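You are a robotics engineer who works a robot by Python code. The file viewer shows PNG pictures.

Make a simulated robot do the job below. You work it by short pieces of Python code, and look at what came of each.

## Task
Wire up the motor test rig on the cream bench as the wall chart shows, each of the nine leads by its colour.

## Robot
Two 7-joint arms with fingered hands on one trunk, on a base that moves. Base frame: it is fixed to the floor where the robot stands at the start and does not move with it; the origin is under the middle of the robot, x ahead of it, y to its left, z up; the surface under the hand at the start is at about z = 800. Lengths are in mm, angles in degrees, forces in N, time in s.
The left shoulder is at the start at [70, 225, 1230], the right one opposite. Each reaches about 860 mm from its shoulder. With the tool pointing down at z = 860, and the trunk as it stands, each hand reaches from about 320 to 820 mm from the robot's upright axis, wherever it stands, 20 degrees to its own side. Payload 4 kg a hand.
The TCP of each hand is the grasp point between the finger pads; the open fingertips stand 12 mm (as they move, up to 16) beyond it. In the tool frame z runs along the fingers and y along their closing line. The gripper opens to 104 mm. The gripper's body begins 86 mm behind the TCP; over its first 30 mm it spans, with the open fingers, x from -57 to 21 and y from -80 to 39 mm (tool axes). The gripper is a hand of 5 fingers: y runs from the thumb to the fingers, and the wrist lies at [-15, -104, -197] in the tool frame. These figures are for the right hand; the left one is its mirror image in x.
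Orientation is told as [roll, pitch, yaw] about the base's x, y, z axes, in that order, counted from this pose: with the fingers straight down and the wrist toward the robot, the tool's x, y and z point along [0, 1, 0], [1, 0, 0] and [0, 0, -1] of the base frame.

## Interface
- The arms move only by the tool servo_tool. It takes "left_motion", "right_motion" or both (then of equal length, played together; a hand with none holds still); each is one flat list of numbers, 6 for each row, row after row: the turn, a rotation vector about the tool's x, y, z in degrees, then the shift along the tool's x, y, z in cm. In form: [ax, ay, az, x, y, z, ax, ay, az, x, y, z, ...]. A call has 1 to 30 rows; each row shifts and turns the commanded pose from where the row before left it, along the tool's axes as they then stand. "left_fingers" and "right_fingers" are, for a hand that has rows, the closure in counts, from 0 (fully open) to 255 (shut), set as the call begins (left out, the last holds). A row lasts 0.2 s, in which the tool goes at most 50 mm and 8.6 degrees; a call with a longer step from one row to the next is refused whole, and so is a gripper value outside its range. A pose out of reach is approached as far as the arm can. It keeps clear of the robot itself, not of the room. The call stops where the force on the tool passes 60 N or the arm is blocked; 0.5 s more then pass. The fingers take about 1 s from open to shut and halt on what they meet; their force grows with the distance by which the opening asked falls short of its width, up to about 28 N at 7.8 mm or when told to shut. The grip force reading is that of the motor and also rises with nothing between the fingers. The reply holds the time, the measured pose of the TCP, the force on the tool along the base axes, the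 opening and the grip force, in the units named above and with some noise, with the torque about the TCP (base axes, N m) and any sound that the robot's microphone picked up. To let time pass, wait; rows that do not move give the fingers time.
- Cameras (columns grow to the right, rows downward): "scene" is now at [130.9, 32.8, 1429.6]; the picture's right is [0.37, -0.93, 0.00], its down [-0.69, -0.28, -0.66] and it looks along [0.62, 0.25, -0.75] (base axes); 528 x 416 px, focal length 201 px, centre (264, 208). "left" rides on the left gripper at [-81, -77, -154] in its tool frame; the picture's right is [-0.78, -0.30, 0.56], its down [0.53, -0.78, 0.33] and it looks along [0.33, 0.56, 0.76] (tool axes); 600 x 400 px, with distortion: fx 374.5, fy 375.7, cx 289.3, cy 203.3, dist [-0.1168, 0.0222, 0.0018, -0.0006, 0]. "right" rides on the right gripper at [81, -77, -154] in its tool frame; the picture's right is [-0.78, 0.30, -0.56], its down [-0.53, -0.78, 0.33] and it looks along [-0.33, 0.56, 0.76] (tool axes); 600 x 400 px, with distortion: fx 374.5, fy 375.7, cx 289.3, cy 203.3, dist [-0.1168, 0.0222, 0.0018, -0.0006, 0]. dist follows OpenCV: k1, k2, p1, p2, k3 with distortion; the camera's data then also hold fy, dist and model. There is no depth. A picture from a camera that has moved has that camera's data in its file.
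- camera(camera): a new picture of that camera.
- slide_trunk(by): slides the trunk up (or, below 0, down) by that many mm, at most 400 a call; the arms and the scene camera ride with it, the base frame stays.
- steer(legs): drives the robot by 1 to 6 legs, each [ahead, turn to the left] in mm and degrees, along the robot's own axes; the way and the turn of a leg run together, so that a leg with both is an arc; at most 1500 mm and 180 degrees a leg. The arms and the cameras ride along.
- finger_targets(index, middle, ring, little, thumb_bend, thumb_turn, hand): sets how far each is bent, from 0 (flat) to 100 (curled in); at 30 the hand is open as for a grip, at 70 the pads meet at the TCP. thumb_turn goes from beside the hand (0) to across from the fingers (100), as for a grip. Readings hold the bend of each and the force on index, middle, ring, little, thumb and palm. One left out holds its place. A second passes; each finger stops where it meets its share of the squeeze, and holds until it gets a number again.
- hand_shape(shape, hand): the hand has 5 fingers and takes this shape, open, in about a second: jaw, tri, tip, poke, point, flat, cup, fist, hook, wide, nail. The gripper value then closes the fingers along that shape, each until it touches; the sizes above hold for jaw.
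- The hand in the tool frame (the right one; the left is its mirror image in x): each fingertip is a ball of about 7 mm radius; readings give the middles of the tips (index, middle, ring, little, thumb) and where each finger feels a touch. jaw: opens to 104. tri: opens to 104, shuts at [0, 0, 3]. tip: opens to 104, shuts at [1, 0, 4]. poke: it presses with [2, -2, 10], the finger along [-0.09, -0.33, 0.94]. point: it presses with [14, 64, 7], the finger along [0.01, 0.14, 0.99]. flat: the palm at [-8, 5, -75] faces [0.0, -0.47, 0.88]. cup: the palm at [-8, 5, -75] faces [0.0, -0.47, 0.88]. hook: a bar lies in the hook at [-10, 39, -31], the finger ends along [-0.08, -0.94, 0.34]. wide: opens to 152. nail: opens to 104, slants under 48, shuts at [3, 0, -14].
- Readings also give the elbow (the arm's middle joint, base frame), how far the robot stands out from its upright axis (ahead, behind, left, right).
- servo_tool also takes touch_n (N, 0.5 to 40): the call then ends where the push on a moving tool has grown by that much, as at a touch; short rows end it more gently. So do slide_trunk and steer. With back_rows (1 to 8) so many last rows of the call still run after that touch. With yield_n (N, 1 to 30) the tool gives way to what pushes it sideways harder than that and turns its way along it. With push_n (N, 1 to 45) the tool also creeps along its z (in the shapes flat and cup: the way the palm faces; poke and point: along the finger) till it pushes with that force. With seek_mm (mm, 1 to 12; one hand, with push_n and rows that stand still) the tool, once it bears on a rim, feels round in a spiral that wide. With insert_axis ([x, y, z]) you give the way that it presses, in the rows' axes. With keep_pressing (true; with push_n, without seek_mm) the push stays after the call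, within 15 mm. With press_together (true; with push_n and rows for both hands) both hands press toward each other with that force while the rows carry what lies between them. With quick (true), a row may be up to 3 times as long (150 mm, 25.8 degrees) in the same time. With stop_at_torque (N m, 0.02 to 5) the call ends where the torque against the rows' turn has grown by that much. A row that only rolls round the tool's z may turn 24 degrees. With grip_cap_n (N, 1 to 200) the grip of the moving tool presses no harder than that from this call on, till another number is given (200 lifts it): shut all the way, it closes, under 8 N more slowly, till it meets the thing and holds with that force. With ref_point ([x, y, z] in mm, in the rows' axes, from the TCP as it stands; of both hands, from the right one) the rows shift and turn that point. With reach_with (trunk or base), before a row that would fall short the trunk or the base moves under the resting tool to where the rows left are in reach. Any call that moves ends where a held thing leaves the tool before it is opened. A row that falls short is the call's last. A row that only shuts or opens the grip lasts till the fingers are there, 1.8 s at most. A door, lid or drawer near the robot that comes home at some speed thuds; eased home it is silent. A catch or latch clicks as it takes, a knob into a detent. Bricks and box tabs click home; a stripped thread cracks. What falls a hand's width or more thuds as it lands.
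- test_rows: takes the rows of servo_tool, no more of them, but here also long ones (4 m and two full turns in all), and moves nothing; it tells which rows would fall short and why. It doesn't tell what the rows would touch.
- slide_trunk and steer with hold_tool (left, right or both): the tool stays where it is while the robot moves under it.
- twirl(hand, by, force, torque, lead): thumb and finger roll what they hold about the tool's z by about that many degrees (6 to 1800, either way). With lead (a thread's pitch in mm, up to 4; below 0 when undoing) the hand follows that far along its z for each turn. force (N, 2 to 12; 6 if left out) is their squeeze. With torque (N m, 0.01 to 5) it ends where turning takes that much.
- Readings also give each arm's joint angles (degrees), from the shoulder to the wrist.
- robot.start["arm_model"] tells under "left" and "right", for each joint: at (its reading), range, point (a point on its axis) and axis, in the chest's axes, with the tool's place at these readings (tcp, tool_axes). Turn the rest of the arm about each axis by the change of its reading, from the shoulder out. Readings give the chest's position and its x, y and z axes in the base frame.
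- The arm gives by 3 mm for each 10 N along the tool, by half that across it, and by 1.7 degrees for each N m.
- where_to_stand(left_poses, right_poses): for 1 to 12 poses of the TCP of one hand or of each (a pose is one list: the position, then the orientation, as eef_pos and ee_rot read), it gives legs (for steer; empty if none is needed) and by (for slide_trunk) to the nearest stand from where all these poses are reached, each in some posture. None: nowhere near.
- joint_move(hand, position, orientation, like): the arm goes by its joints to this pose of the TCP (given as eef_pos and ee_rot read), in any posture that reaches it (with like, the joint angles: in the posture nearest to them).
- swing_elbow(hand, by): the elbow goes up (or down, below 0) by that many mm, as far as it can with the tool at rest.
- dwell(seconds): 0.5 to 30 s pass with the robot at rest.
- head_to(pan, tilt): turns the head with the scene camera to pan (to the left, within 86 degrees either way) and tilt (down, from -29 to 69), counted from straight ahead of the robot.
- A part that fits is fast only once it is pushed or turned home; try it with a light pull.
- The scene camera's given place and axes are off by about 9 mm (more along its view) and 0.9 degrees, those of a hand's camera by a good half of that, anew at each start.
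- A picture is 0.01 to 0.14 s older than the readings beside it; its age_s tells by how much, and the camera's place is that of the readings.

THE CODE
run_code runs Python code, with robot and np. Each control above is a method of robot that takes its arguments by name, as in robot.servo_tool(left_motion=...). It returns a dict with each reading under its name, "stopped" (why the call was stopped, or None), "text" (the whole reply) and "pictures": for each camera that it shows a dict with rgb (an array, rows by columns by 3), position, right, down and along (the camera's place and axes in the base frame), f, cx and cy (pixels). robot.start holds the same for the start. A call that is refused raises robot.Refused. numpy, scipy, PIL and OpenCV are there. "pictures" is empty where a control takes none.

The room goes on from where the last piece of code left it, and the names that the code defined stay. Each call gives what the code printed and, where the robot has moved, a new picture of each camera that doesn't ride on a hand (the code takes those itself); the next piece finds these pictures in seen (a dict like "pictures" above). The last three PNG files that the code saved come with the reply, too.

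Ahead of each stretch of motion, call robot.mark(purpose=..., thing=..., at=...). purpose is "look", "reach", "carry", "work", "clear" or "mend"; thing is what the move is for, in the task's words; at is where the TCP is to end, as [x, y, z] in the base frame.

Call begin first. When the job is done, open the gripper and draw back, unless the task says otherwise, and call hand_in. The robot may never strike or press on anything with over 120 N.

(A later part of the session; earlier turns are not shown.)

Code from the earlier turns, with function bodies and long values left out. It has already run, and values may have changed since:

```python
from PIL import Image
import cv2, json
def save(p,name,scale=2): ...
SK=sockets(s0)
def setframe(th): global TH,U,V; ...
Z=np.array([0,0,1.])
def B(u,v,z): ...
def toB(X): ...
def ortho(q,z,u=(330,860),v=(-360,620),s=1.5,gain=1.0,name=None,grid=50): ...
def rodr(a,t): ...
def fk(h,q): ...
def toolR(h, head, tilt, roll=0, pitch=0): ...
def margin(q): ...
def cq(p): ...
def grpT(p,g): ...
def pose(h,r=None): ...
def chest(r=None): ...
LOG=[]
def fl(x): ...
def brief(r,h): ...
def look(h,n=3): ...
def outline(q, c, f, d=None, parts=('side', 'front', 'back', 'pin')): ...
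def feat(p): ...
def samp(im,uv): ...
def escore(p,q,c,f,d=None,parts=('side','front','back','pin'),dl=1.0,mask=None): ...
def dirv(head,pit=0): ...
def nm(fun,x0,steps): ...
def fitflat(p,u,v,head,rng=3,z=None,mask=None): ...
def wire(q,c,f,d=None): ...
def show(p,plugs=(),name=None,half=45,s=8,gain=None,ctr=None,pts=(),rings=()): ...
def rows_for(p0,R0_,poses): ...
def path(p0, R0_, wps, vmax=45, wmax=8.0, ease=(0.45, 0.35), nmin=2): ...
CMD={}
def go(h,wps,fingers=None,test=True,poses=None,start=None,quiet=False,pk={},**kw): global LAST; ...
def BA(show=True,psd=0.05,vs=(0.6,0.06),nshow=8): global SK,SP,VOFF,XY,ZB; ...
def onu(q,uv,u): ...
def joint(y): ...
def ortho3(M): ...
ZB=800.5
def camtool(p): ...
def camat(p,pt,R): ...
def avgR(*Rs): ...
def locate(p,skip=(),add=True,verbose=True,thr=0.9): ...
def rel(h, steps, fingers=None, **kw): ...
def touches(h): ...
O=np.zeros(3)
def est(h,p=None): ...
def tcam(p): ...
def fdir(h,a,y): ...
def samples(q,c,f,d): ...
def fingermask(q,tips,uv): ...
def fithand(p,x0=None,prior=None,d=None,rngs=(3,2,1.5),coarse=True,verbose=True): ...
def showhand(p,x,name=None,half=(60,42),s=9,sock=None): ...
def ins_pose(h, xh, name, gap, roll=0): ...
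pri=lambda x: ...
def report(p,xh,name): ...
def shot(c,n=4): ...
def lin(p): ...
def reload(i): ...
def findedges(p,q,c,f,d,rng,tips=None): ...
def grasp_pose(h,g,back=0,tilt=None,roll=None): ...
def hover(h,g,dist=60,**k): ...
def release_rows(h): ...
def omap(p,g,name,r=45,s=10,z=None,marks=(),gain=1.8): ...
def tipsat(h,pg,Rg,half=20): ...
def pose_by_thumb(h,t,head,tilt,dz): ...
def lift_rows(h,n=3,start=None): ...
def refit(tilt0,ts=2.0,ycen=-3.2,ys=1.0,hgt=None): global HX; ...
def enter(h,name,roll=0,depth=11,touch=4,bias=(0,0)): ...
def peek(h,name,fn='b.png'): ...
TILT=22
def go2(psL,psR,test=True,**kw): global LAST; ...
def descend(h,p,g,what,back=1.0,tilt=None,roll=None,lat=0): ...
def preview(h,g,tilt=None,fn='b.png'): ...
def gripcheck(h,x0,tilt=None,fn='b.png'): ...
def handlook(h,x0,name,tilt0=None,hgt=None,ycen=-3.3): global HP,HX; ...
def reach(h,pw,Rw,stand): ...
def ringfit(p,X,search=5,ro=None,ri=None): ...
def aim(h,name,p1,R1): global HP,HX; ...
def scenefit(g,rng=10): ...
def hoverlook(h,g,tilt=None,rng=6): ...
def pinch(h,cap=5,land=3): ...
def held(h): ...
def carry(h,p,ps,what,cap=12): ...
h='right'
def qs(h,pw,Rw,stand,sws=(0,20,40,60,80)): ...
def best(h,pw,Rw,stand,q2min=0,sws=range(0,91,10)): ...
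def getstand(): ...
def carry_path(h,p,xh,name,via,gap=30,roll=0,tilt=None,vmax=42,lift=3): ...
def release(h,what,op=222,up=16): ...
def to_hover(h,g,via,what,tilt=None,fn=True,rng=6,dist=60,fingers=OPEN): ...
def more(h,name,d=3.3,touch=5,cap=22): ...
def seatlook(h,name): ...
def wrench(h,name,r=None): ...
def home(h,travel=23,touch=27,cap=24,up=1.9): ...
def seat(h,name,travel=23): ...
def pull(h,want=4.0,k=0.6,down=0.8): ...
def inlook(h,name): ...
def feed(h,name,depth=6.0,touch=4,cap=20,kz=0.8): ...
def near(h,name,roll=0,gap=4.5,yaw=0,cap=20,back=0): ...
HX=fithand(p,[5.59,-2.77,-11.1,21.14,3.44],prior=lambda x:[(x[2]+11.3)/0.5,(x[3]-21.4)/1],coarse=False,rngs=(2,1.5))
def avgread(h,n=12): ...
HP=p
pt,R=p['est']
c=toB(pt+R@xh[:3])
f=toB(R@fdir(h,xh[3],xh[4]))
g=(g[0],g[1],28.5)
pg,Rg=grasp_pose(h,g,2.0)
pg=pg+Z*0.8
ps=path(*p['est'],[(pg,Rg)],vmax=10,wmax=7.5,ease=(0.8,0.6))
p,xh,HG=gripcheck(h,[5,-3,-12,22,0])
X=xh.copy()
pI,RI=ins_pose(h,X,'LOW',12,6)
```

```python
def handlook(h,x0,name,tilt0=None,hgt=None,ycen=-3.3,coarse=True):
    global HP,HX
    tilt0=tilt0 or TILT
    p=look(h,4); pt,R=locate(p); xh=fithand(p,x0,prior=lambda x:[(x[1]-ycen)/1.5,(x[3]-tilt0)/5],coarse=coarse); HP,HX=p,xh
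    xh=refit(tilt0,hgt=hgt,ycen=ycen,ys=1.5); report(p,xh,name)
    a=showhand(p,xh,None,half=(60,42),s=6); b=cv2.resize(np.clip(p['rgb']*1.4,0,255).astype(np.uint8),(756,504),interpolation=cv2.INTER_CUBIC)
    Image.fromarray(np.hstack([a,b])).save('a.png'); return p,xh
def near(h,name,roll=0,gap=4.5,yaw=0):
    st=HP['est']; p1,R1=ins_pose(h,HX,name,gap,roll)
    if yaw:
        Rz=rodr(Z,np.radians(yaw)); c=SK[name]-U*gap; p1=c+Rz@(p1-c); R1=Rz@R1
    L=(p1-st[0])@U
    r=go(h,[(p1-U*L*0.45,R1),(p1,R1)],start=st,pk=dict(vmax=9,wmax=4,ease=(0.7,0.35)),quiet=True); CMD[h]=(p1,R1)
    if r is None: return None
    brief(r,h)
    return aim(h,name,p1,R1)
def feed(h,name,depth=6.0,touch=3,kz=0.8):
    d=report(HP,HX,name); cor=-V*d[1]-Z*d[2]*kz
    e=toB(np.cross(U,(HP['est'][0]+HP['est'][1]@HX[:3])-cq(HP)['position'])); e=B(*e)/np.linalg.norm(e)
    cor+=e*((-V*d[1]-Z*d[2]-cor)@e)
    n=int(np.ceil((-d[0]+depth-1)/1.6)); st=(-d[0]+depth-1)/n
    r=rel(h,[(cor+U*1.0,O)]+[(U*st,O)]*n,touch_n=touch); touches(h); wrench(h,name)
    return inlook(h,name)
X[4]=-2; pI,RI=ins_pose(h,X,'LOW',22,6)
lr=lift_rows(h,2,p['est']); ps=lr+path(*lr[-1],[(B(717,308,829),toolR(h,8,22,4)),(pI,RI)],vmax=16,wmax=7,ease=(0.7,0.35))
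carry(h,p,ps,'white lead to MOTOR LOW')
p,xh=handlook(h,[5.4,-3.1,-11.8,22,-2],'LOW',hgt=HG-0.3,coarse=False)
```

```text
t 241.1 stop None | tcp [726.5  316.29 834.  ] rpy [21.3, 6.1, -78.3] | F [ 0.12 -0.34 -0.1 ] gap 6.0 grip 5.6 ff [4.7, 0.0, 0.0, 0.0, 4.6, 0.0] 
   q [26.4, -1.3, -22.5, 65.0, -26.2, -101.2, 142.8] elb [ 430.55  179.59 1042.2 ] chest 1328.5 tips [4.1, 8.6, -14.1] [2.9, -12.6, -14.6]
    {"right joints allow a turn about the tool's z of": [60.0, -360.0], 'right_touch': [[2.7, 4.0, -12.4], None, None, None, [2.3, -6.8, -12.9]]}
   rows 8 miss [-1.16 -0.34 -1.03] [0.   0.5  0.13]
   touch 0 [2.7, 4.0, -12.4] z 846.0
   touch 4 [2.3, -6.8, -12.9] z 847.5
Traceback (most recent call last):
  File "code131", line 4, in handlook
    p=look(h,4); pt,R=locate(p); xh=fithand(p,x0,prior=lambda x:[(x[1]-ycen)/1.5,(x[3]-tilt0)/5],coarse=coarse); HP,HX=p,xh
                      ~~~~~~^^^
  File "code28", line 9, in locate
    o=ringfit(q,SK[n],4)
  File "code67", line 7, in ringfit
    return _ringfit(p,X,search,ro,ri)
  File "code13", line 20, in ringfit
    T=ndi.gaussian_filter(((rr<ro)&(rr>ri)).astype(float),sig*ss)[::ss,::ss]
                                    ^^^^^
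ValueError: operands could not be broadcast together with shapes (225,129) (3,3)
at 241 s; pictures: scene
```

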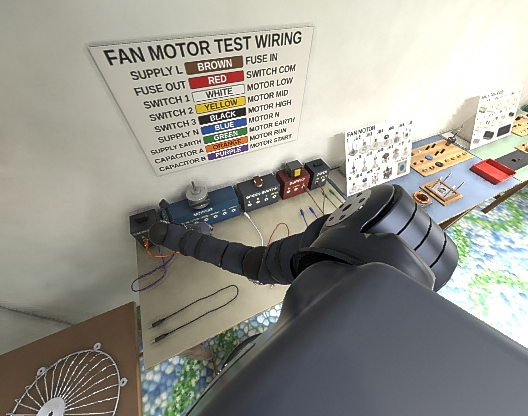

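```python
RI=2.3
import types,builtins
def gl(code):
    import dis
    s={i.argval for i in dis.get_instructions(code) if i.opname=='LOAD_GLOBAL'}
    for c_ in code.co_consts:
        if isinstance(c_,types.CodeType): s|=gl(c_)
    return s
used=set()
for k_,v_ in list(globals().items()):
    if isinstance(v_,types.FunctionType) and v_.__code__.co_filename.startswith('code'): used|=gl(v_.__code__)
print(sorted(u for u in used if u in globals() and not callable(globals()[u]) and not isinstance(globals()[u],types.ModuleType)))
p,xh=handlook(h,[5.0,-3.0,-12.5,22,-2],'LOW',hgt=HG,coarse=False)
```

```text
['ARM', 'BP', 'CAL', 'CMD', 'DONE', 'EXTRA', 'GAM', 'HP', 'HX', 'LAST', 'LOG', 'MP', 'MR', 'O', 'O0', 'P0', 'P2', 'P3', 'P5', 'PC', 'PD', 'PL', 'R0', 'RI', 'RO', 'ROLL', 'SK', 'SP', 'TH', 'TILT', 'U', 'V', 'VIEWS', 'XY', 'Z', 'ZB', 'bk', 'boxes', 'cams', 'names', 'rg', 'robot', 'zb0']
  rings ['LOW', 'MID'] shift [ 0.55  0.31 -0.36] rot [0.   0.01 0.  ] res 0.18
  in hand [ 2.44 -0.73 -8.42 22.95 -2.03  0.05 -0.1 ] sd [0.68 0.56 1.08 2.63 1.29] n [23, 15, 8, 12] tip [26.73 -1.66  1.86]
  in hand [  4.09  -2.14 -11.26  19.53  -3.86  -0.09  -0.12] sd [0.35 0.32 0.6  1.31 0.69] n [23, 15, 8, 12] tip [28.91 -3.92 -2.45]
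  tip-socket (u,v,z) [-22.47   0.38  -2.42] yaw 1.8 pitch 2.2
at 241 s; pictures: a.png
```

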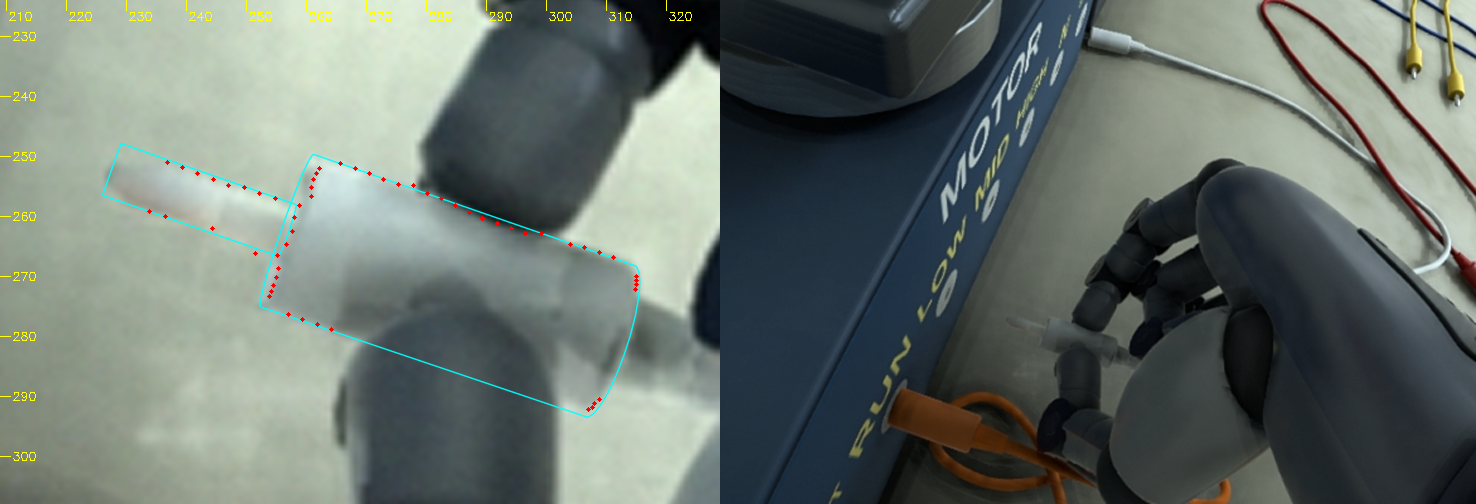

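```python
def fixz(z0,tilt0,zs=0.3,ts=1.0):
    global HX
    HX=fithand(HP,HX,prior=lambda x:[(x[2]-z0)/zs,(x[3]-tilt0)/ts],coarse=False,rngs=(2.5,1.5)); return HX
def near(h,name,roll=0,gap=4.5,yaw=0,**kw):
    st=HP['est']; p1,R1=ins_pose(h,HX,name,gap,roll)
    if yaw:
        Rz=rodr(Z,np.radians(yaw)); c=SK[name]-U*gap; p1=c+Rz@(p1-c); R1=Rz@R1
    L=(p1-st[0])@U
    r=go(h,[(p1-U*L*0.45,R1),(p1,R1)],start=st,pk=dict(vmax=9,wmax=4,ease=(0.7,0.35)),quiet=True,**kw); CMD[h]=(p1,R1)
    if r is None: return None
    brief(r,h)
    return aim(h,name,p1,R1)
fixz(-12.3,21.7,0.25,0.6); report(HP,HX,'LOW')
robot.mark(purpose='work',thing='white lead into MOTOR LOW',at=fl(ins_pose(h,HX,'LOW',-13.6,6)[0]))
d=near(h,'LOW',roll=6,grip_cap_n=10,fingers=255)
```

```text
in hand [  4.28  -2.52 -12.12  21.42  -3.4   -0.13  -0.05] sd [0.15 0.15 0.24 0.58 0.51] n [23, 15, 8, 16] tip [28.82 -4.08 -2.5 ]
  tip-socket (u,v,z) [-22.57   0.55  -2.39] yaw 1.5 pitch 0.3
t 242.0 stop None | tcp [746.08 316.38 836.8 ] rpy [21.2, 6.1, -79.9] | F [-0.29 -0.75 -0.7 ] gap 6.7 grip 4.7 ff [3.3, 0.0, 0.0, 0.1, 3.4, 0.0] 
   q [30.0, -1.8, -21.2, 59.5, -25.9, -99.7, 143.5] elb [ 444.01  193.1  1053.8 ] chest 1328.7 tips [4.1, 8.6, -14.1] [1.8, -13.6, -14.8]
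    {"right joints allow a turn about the tool's z of": [60.0, -360.0], 'right_touch': [[2.9, 3.2, -12.3], None, None, None, [2.1, -7.1, -12.8]]}
  readings-commanded [ 0.87 -0.12 -0.22] ring (array([0.9 , 0.74]), np.float64(0.78)) shift [ 0.44 -0.15  0.08]
  in hand [  4.    -2.6  -12.    20.93  -4.37  -0.16  -0.21] sd [0.15 0.15 0.26 0.66 0.49] n [26, 15, 8, 16] tip [28.59 -4.61 -2.6 ]
  tip-socket (u,v,z) [-3.78  0.29  0.06] yaw 0.9 pitch 0.7
at 243 s; pictures: scene, b.png
```

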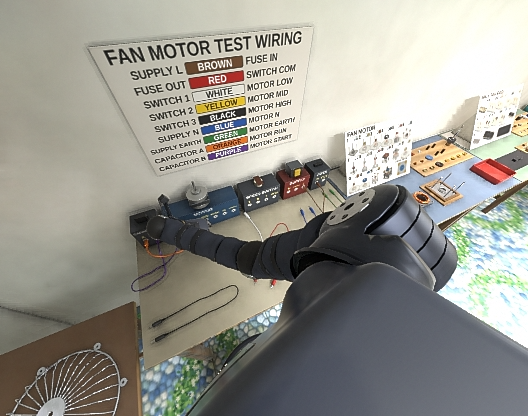

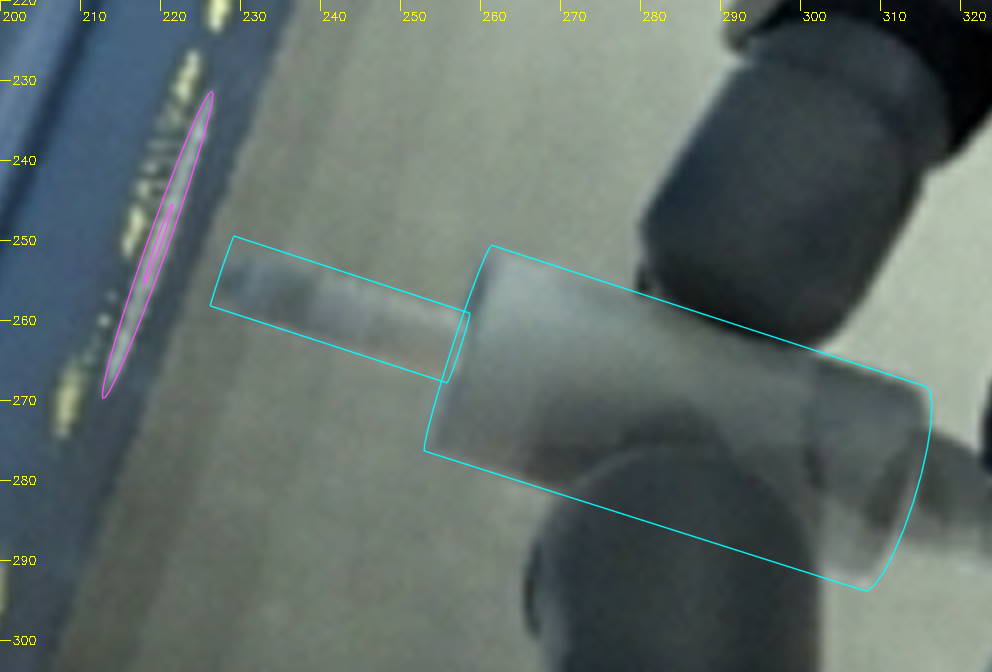

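```python
dd,slip=feed(h,'LOW',touch=2.5)
```

```text
tip-socket (u,v,z) [-3.78  0.29  0.06] yaw 0.9 pitch 0.7
t 245.3 stop stopped in row 7 (right hand): the force on the tool changed by as much as was asked; the commanded pose now lies on the row's line, as far along as the tool got | tcp [751.97 316.09 835.8 ] rpy [21.2, 6.1, -79.7] | F [-1.38 -0.18  0.8 ] gap 6.7 grip 6.3 ff [4.6, 0.0, 0.1, 0.1, 6.2, 0.0] 
   q [31.1, -1.8, -20.8, 58.0, -25.7, -98.9, 143.3] elb [ 447.23  194.07 1058.5 ] chest 1328.2 tips [4.1, 8.6, -14.1] [2.7, -12.4, -15.5]
    {"right joints allow a turn about the tool's z of": [60.0, -360.0], 'stopped in row 7 (right hand)': "the force on the tool changed by as much as was asked; the commanded pose now lies on the row's line, as far along as the tool got", 'right_touch': [[2.5, 3.8, -11.6], None, None, None, [4.9, -7.5, -11.1]]}
   rows 7 miss [-3.89 -0.01 -0.95] [-0.  -0.   0.2]
   touch 0 [2.5, 3.8, -11.6] z 847.0
   touch 4 [4.9, -7.5, -11.1] z 848.6
  F [-1.38 -0.18  0.8 ] T about TCP [ 0.03 -0.01  0.05] about the pin [0.03 0.03 0.05] tcp-socket [-23.51  -1.69 -13.39]
  in hand [  4.88  -2.64 -12.19  21.34  -3.21  -0.14  -0.33] sd [0.23 0.23 0.42 0.89 0.59] n [24, 13, 8, 13] tip [29.43 -4.11 -2.59]
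  tip-socket (u,v,z) [ 3.31 -0.28  0.53] yaw -0.1 pitch 0.3
  slip in hand -0.8
at 245 s; pictures: scene, b.png
```

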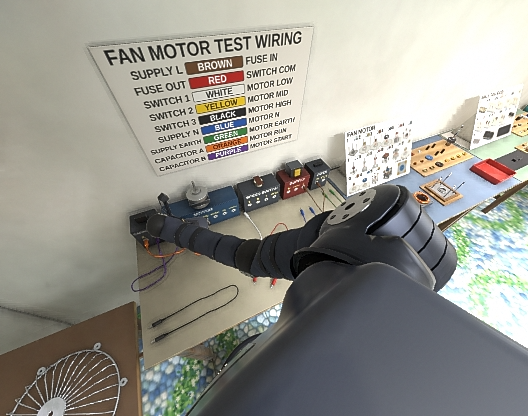

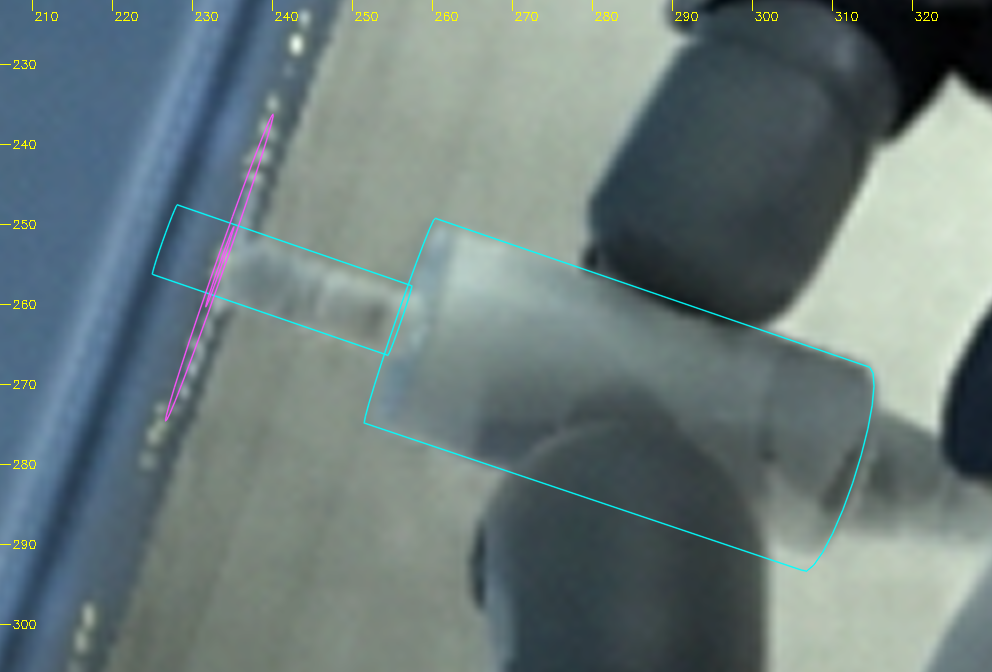

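```python
r=rel(h,[(U*0.6,O),(U*1.0,O),(U*1.2,O)],grip_cap_n=24,fingers=255); touches(h); wrench(h,'LOW'); dd,slip=inlook(h,'LOW')
```

```text
t 246.4 stop None | tcp [753.37 316.78 837.2 ] rpy [21.3, 6.1, -79.5] | F [-4.4   1.38  0.5 ] gap 5.5 grip 23.7 ff [18.8, 0.0, 0.0, 0.0, 20.6, 0.0] 
   q [32.2, -0.3, -24.0, 57.3, -22.2, -99.3, 144.9] elb [ 454.3   189.27 1058.  ] chest 1329.2 tips [4.4, 8.9, -13.2] [3.0, -12.3, -15.0]
    {"right joints allow a turn about the tool's z of": [60.0, -360.0], 'right_touch': [[2.9, 3.7, -10.7], None, None, None, [6.1, -6.7, -10.0]]}
   rows 3 miss [-1.4   0.69  1.4 ] [ 0.02 -0.1   0.19]
   touch 0 [2.9, 3.7, -10.7] z 847.8
   touch 4 [6.1, -6.7, -10.0] z 849.4
  F [-4.4   1.38  0.5 ] T about TCP [ 0.01 -0.04  0.1 ] about the pin [0.03 0.02 0.06] tcp-socket [-22.11  -1.   -11.99]
  in hand [  4.52  -2.25 -12.21  21.23  -1.21  -0.12  -0.33] sd [0.23 0.24 0.43 0.9  0.62] n [24, 15, 8, 13] tip [29.13 -2.81 -2.65]
  tip-socket (u,v,z) [ 3.88 -0.76  0.74] yaw -2.0 pitch 0.2
  slip in hand -0.4
at 246 s; pictures: scene, b.png
```

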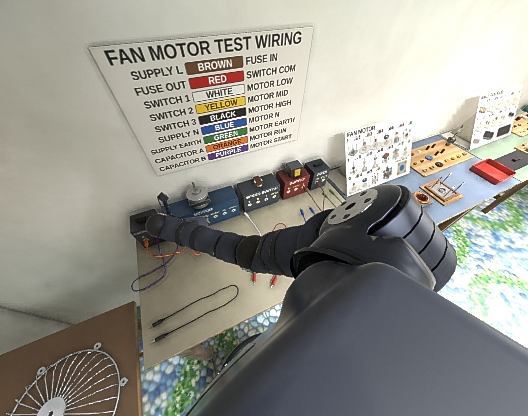

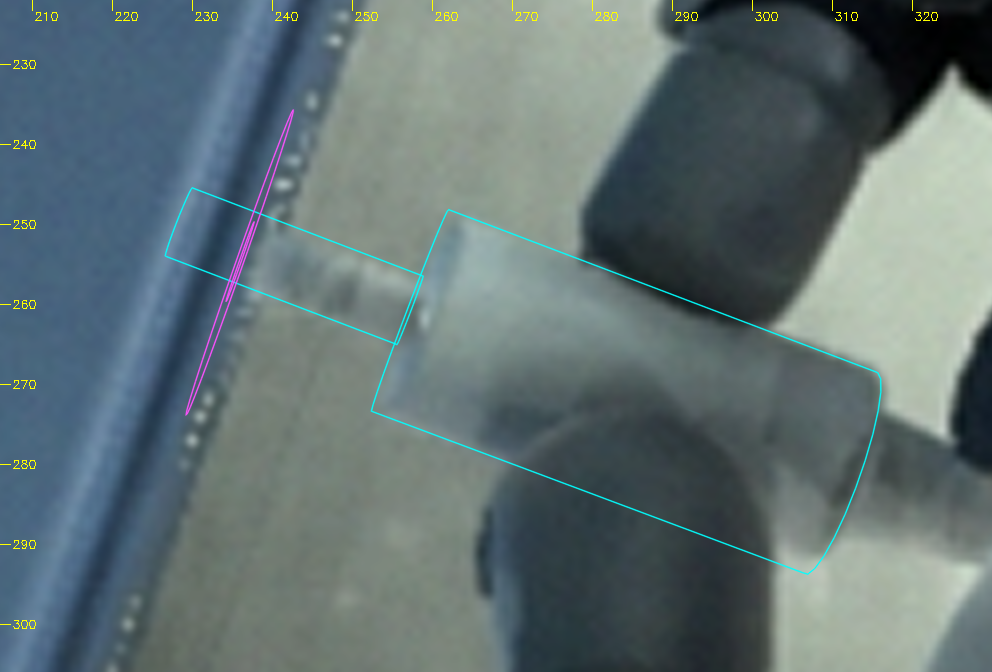

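```python
ok=seat(h,'LOW',20.5); print(ok)
```

```text
t 249.1 stop None | tcp [766.3  317.45 837.4 ] rpy [21.1, 6.1, -79.7] | F [-17.31   2.45   1.2 ] gap 5.5 grip 23.5 ff [22.4, 0.0, 0.0, 0.0, 25.7, 0.0] 
   q [34.9, -0.6, -23.3, 52.7, -21.8, -97.3, 144.6] elb [ 464.46  196.37 1070.8 ] chest 1329.7 tips [4.4, 8.9, -13.2] [-0.1, -10.9, -16.2]
    {"right joints allow a turn about the tool's z of": [50.0, -360.0], 'heard': 'snap', 'right_touch': [[2.0, 4.2, -10.5], None, None, None, [2.7, -7.3, -11.0]]}
   rows 11 miss [-7.98  0.67 -1.7 ] [-0.04  0.2  -0.18]
   touch 0 [2.0, 4.2, -10.5] z 847.4
   touch 4 [2.7, -7.3, -11.0] z 849.3
  F [-17.31   2.45   1.2 ] T about TCP [ 0.08 -0.15  0.02] about the pin [ 0.1   0.07 -0.02] tcp-socket [ -9.19  -0.33 -11.79]
t 250.1 stop None | tcp [765.5  317.54 839.3 ] rpy [21.4, 6.2, -79.4] | F [3.42 3.08 0.1 ] gap 4.7 grip 24.0 ff [21.4, 0.0, 0.0, 0.1, 24.4, 0.1] 
   q [33.8, -0.4, -23.4, 54.8, -22.3, -98.0, 144.6] elb [ 458.66  190.68 1064.1 ] chest 1328.2 tips [4.4, 8.9, -13.2] [1.3, -10.7, -15.5]
    {"right joints allow a turn about the tool's z of": [60.0, -360.0], 'left_mean force': [0.2, -0.26, 0.43], 'right_mean force': [1.71, 3.28, 1.19], 'right_touch': [[2.3, 4.4, -11.0], None, None, None, [4.0, -7.0, -10.6]]}
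   rows 5 miss [11.99  0.09  2.7 ] [ 0.15 -0.28  0.27]
  pull 2.4 N
True
at 250 s; pictures: scene, b.png, a.png
```

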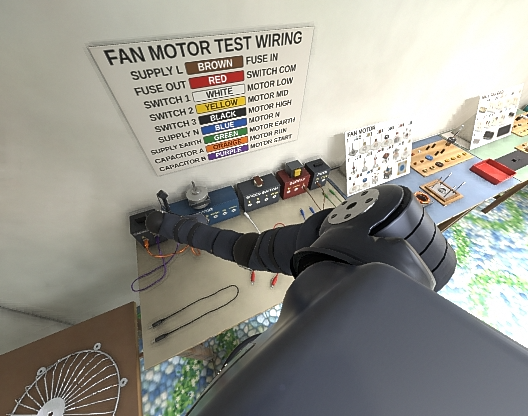

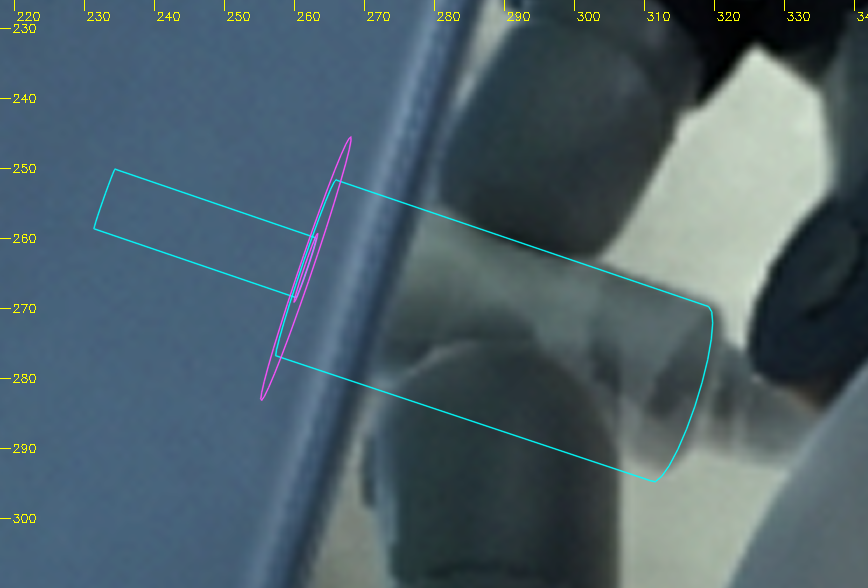

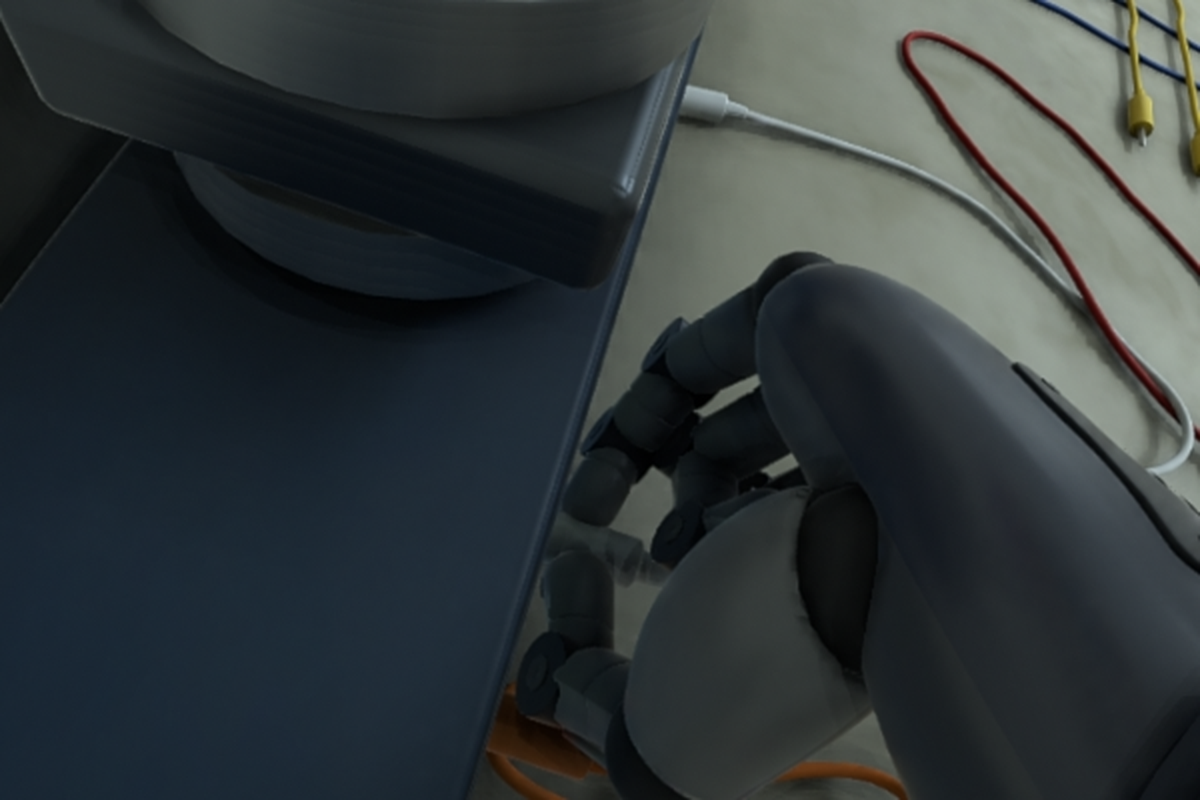

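```python
print('camera',toB(cq(LOG[-1])['position']))
release(h,'white lead at MOTOR LOW')
p=look(h); locate(p)
sc=shot('scene',5); ortho(cq(sc),ZB+6,u=(480,830),v=(-80,300),s=3,name='b.png')
ortho(cq(p),ZB+6,u=(660,800),v=(20,200),s=6,name='a.png',gain=1.6,grid=10);
```

```text
camera [ 783.56  369.73 1010.63]
t 253.0 stop None | tcp [760.09 316.9  853.7 ] rpy [21.4, 6.2, -79.4] | F [-0.19 -0.37  0.  ] gap 13.4 grip 0.0 ff [0.0, 0.0, 0.0, 0.1, 0.0, 0.0] 
   q [32.6, 0.1, -23.2, 59.9, -22.6, -101.5, 143.0] elb [ 458.48  187.84 1059.4 ] chest 1328.3 tips [3.3, 13.7, -12.5] [2.7, -14.9, -14.7]
    {"right joints allow a turn about the tool's z of": [60.0, -360.0]}
   rows 4 miss [-2.38 -0.64 -1.6 ] [0. 0. 0.]
at 253 s; pictures: scene, b.png, a.png
```

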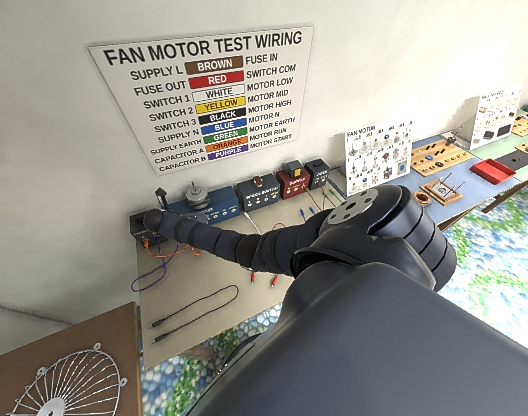

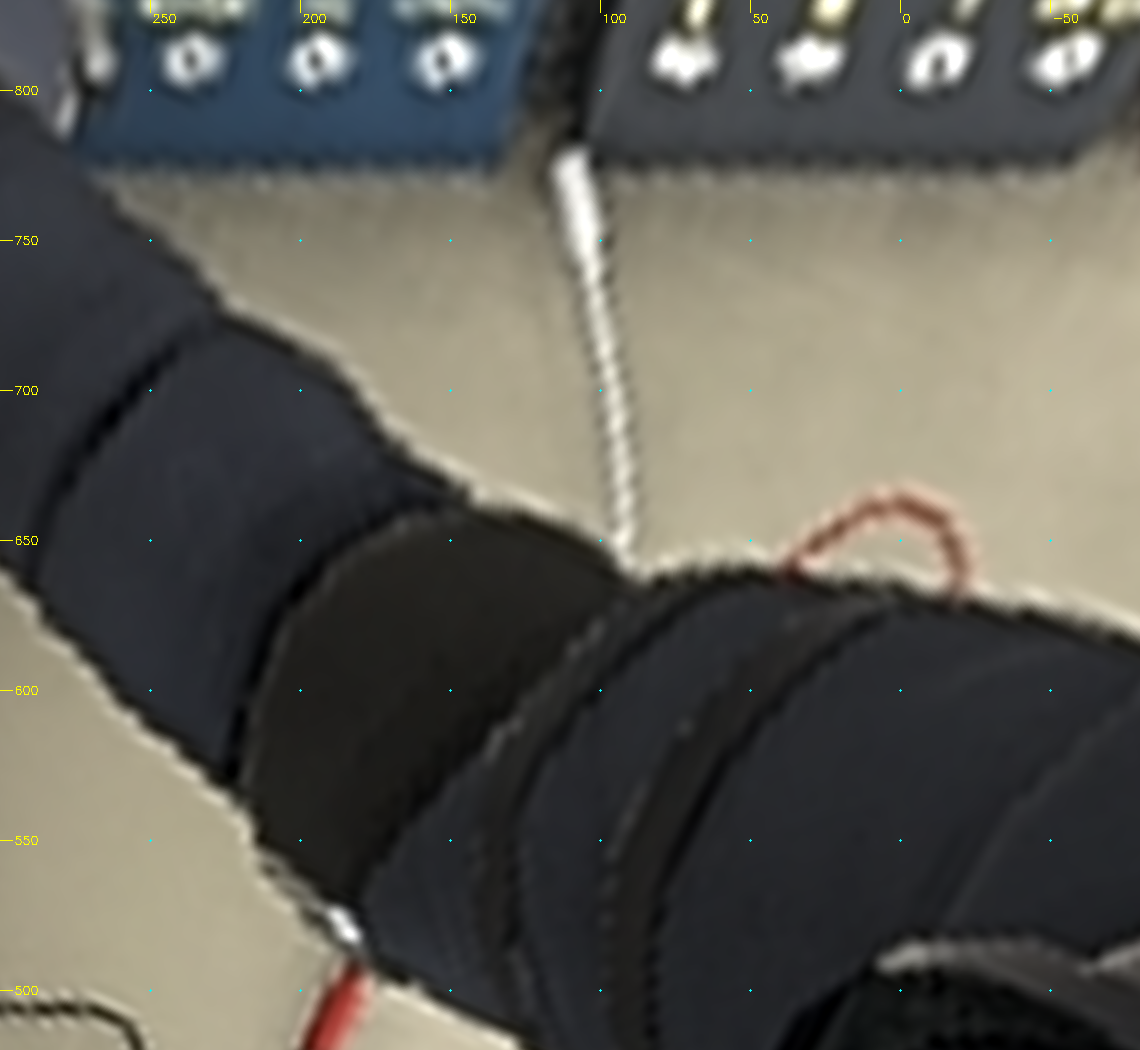

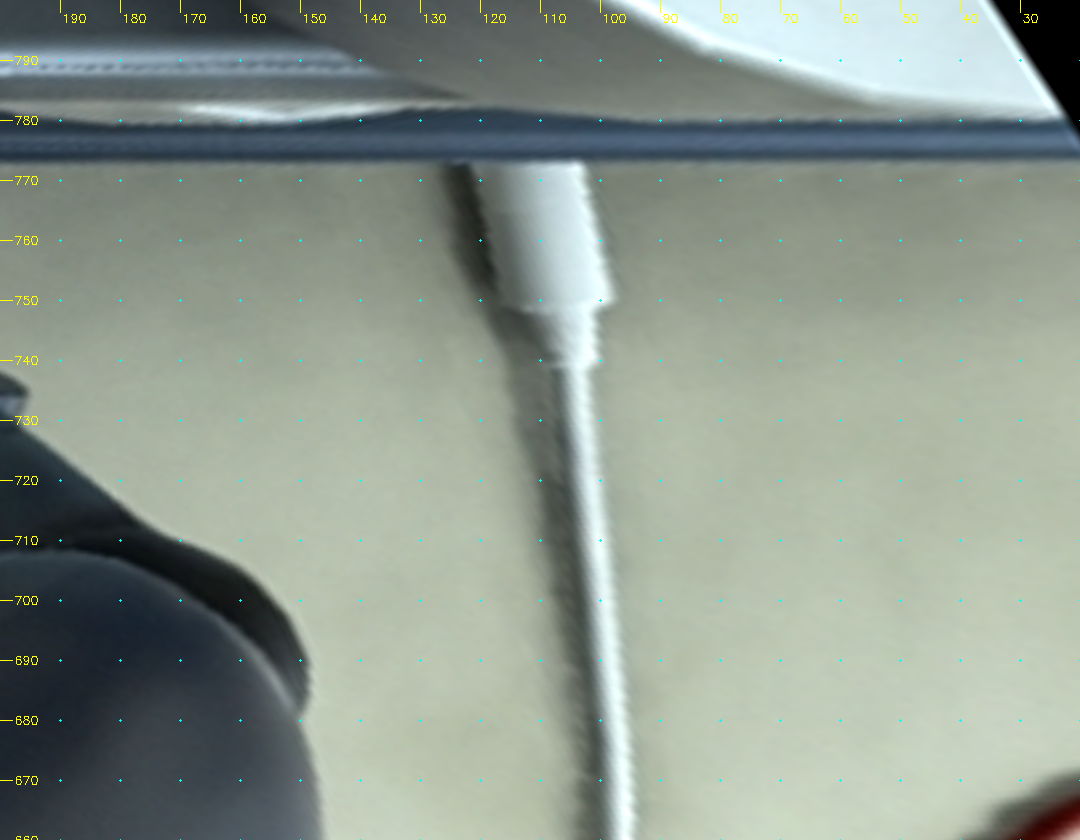

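```python
g=(762,110,10)
p,g=to_hover(h,g,[(718,308,876,0,5),(700,200,878,5,1)],'white lead, second plug',rng=4,dist=55)
save(p,'b.png',2)
```

```text
t 255.1 stop None | tcp [742.2 103.5 844.8] rpy [21.7, 0.3, -66.5] | F [ 0.66 -0.26 -0.4 ] gap 22.9 grip 0.0 ff [0.1, 0.0, 0.0, 0.0, 0.1, 0.0] 
   q [7.7, 26.9, -17.3, 91.4, -13.8, -94.2, 127.1] elb [ 400.08   -5.03 1039.  ] chest 1328.3 tips [2.1, 18.6, -12.7] [1.8, -18.9, -15.1]
    {"right joints allow a turn about the tool's z of": [190.0, -360.0]}
   rows 8 miss [-2.5  -2.84 -1.76] [ 0.16  0.39 -0.13]
  rings ['ME', 'S1'] shift [ 0.8  -0.36 -0.16] rot [ 0.01  0.   -0.02] res 0.16
  plug [761.66 108.46  12.54] 2.96
at 255 s; pictures: scene, a.png, b.png
```

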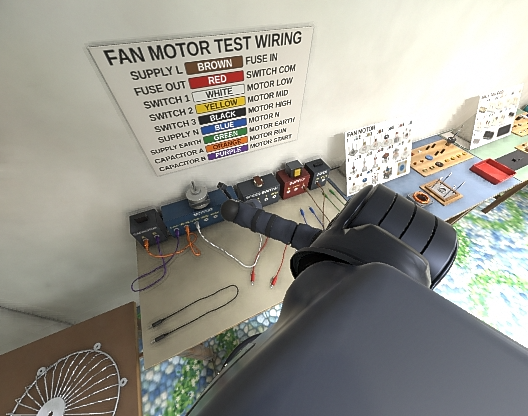

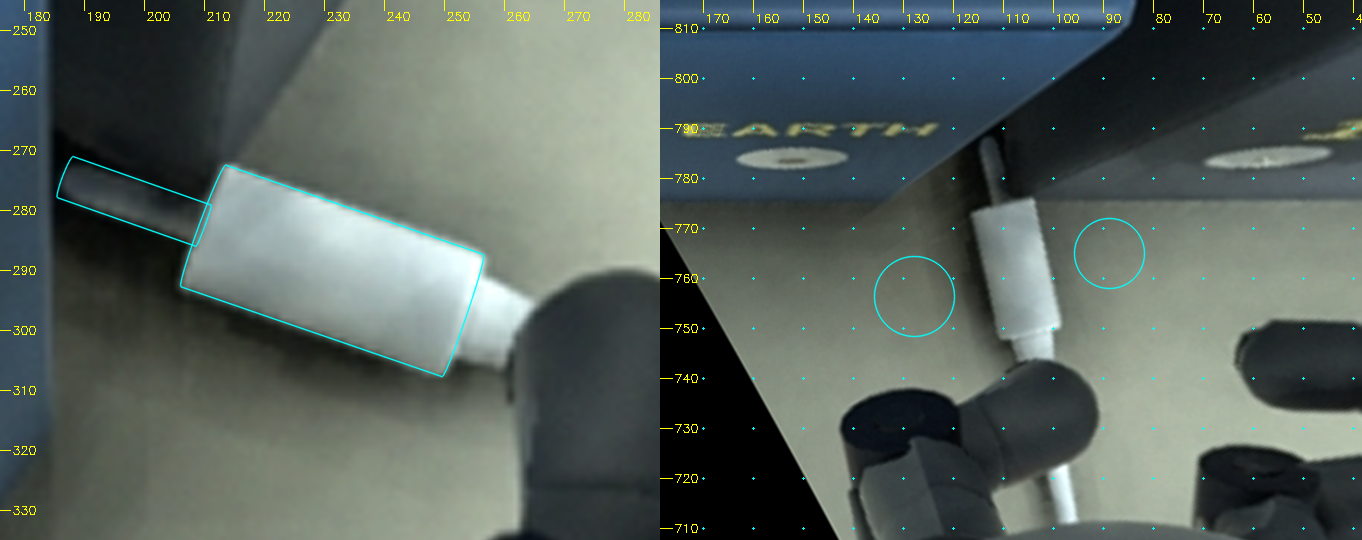

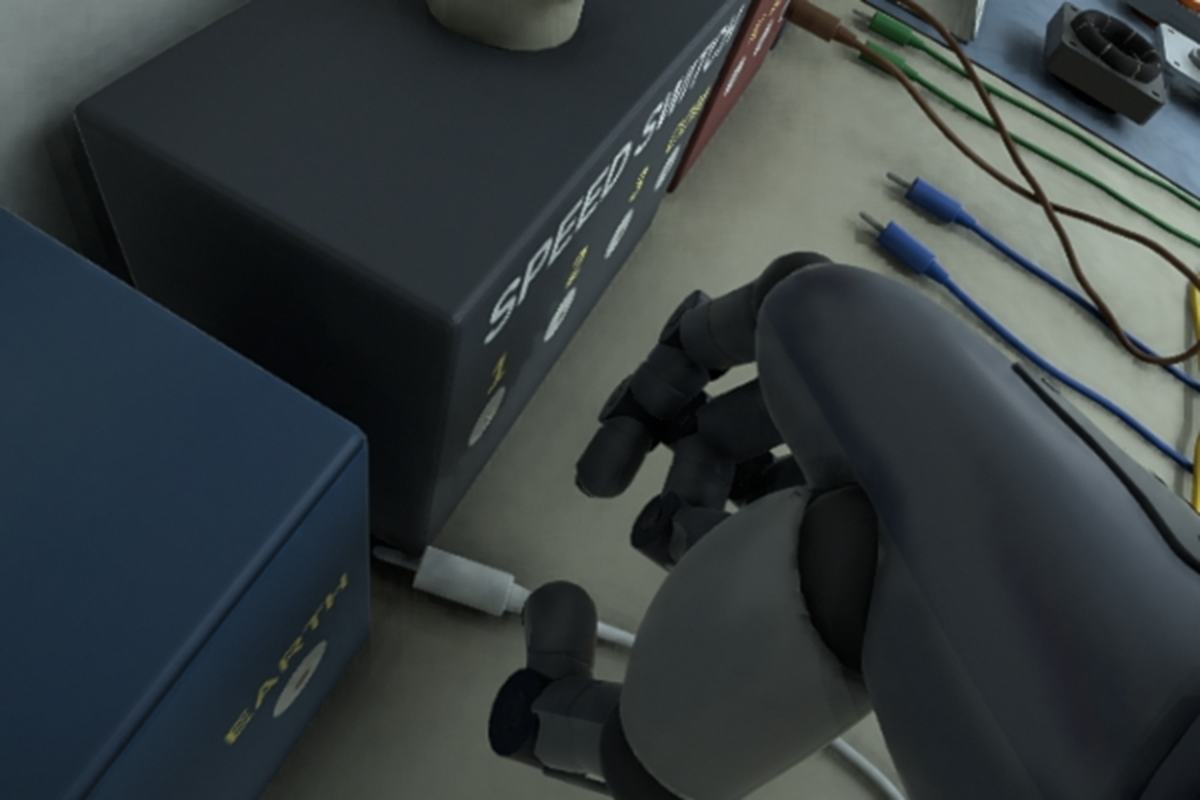

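```python
g=(g[0],g[1],10.5)
pg,Rg=descend(h,p,g,'white lead, second plug',back=3.0)
p,xh=preview(h,g)
```

```text
t 256.5 stop None | tcp [761.9  109.22 797.3 ] rpy [22.1, 0.1, -66.2] | F [0.41 0.   0.2 ] gap 22.9 grip 0.0 ff [0.0, 0.0, 0.1, 0.1, 0.0, 0.0] 
   q [11.0, 23.7, -19.0, 78.4, -16.4, -85.1, 129.7] elb [ 409.8    17.21 1032.8 ] chest 1328.3 tips [2.1, 18.6, -12.7] [1.8, -18.9, -15.1]
    {"right joints allow a turn about the tool's z of": [170.0, -360.0]}
   rows 5 miss [0.21 1.37 0.23] [ 0.13 -0.05 -0.33]
  in hand [ 3.18 -1.03 -8.54 22.38 -2.54  0.11 -0.18] sd [0.15 0.14 0.26 0.87 0.49] n [40, 15, 8, 13] tip [27.57 -2.2   1.5 ]
  plug from pinch centre: along 2.7, side(+index) -0.4, tips above touch 1.7
at 256 s; pictures: scene, b.png
```

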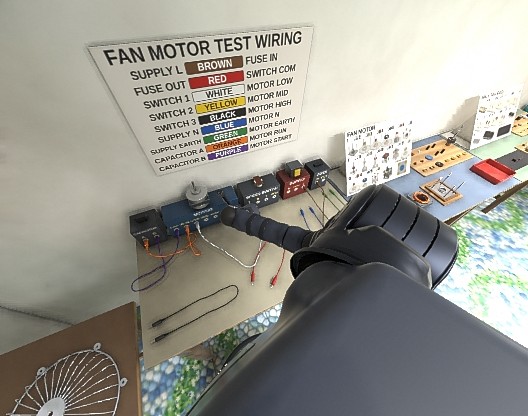

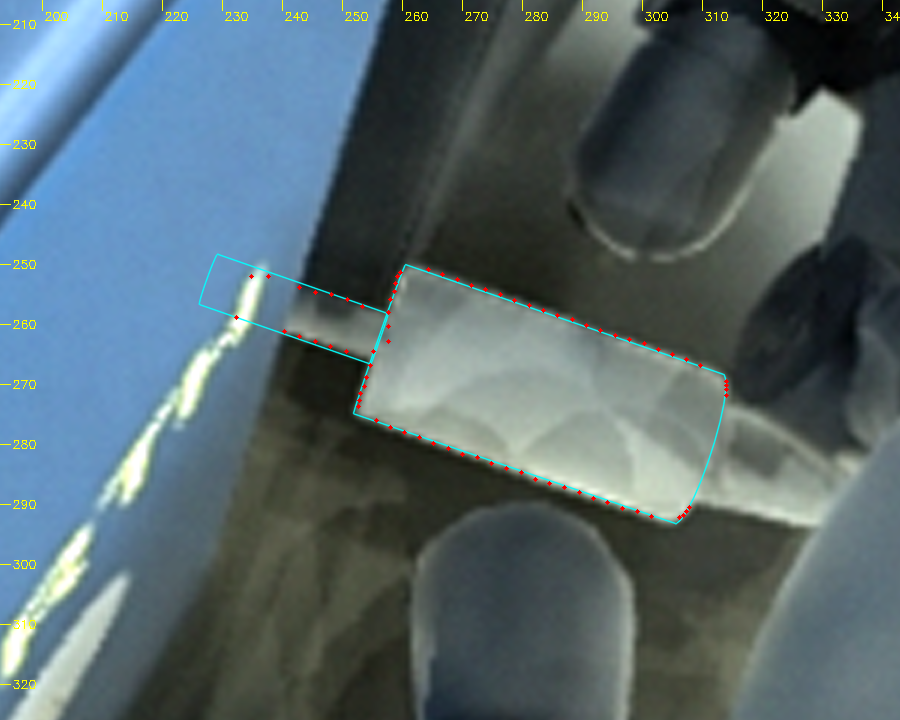

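```python
pinch(h); p,xh,HG=gripcheck(h,[5,-3,-12,22,-2]); print(held(h))
```

```text
landed z 794.7 F 0.0
   touch 0 [-2.5, 13.5, -6.8] z 800.0
t 259.7 stop None | tcp [762.9  108.26 794.8 ] rpy [22.1, 0.1, -66.2] | F [ 0.08 -0.95  2.3 ] gap 6.1 grip 4.7 ff [5.9, 0.1, 0.0, 0.0, 5.3, 0.0] 
   q [11.1, 23.5, -19.0, 77.4, -16.6, -84.4, 130.0] elb [ 410.35   17.38 1030.8 ] chest 1329.2 tips [3.7, 9.3, -13.6] [2.7, -13.1, -14.8]
    {"right joints allow a turn about the tool's z of": [170.0, -360.0], 'left_mean force': [0.09, -0.34, 0.12], 'right_mean force': [0.56, -0.45, 2.06], 'right_touch': [[2.3, 4.9, -11.6], None, None, None, [2.5, -8.0, -13.7]]}
   touch 0 [2.3, 4.9, -11.6] z 806.4
   touch 4 [2.5, -8.0, -13.7] z 808.4
  in hand [  5.33  -3.3  -13.07  21.48  -3.81   0.05  -0.2 ] sd [0.6  0.52 1.   2.04 0.99] n [25, 15, 8, 12] tip [29.84 -5.05 -3.42]
  axis over bench 7.7 height over TCP if on bench 12.4
True
at 260 s; pictures: scene, b.png
```

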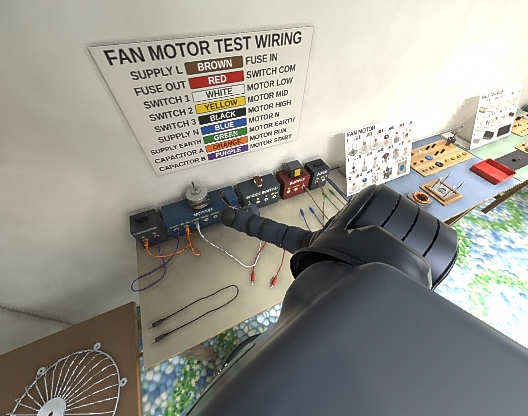

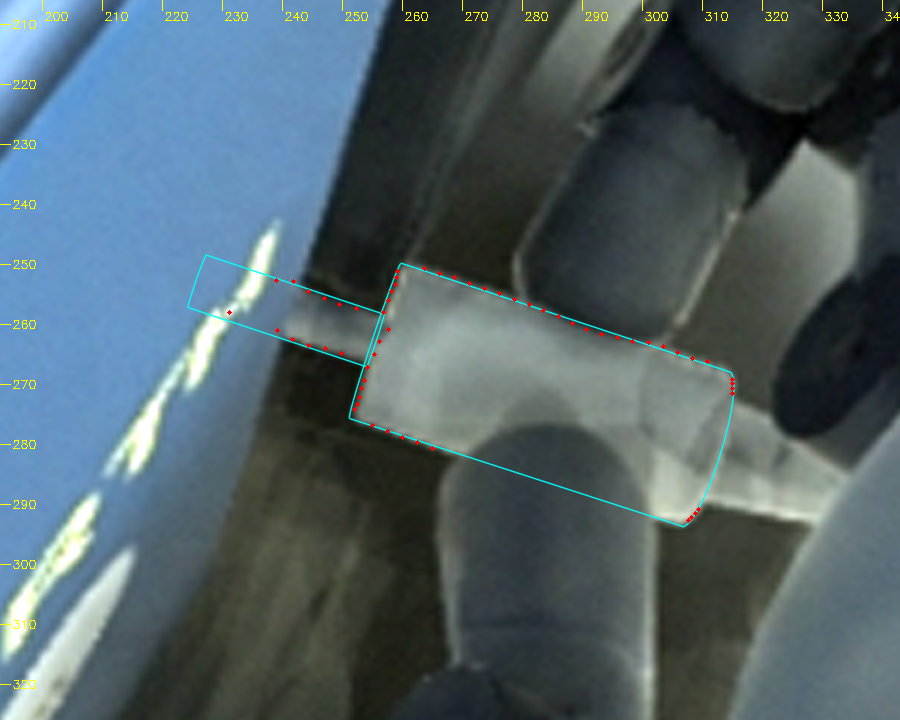

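```python
X=np.array([5.3,-3.1,-11.8,22,-2.]); pI,RI_=ins_pose(h,X,'S1',24,3); st=p['est']; print(toB(pI))
ps=path(*st,[(st[0]-U*4+Z*5+V*0.5,st[1]),(st[0]-U*26+Z*20,st[1]),(pI,RI_)],vmax=16,wmax=6,ease=(0.4,0.35))
carry(h,p,ps,'white lead to SWITCH 1')
p,xh=handlook(h,[5.6,-3.1,-11.6,22,-2],'S1',hgt=12.6,coarse=False)
```

```text
[724.48  81.1  836.12]
t 261.6 stop None | tcp [723.82  81.62 834.9 ] rpy [22.2, 2.6, -78.3] | F [ 0.82  0.83 -0.4 ] gap 5.6 grip 5.0 ff [5.7, 0.0, 0.1, 0.0, 5.3, 0.1] 
   q [5.3, 23.5, -11.7, 90.8, -15.6, -97.7, 132.9] elb [ 385.25    3.82 1026.1 ] chest 1329.1 tips [3.7, 9.3, -13.6] [1.7, -13.0, -14.7]
    {"right joints allow a turn about the tool's z of": [180.0, -360.0], 'right_touch': [[3.5, 4.4, -12.2], None, None, None, [2.1, -7.7, -12.7]]}
   rows 7 miss [-0.66  0.52 -1.22] [-0.33 -0.38  0.06]
   touch 0 [3.5, 4.4, -12.2] z 847.3
   touch 4 [2.1, -7.7, -12.7] z 847.8
  rings ['S1', 'S2', 'S3'] shift [ 0.82 -0.22  0.26] rot [-0.   -0.   -0.01] res 0.11
  in hand [  3.81  -2.28 -10.83  24.87  -2.45  -0.09  -0.3 ] sd [0.6  0.49 0.94 2.81 1.33] n [26, 14, 8, 16] tip [27.74 -3.4   0.26]
  in hand [  4.36  -2.69 -11.61  22.5   -3.55  -0.12  -0.3 ] sd [0.33 0.29 0.55 1.44 0.74] n [26, 14, 8, 16] tip [28.7  -4.32 -1.53]
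  tip-socket (u,v,z) [-25.29   0.96  -1.48] yaw 1.7 pitch -0.2
at 262 s; pictures: scene, a.png
```

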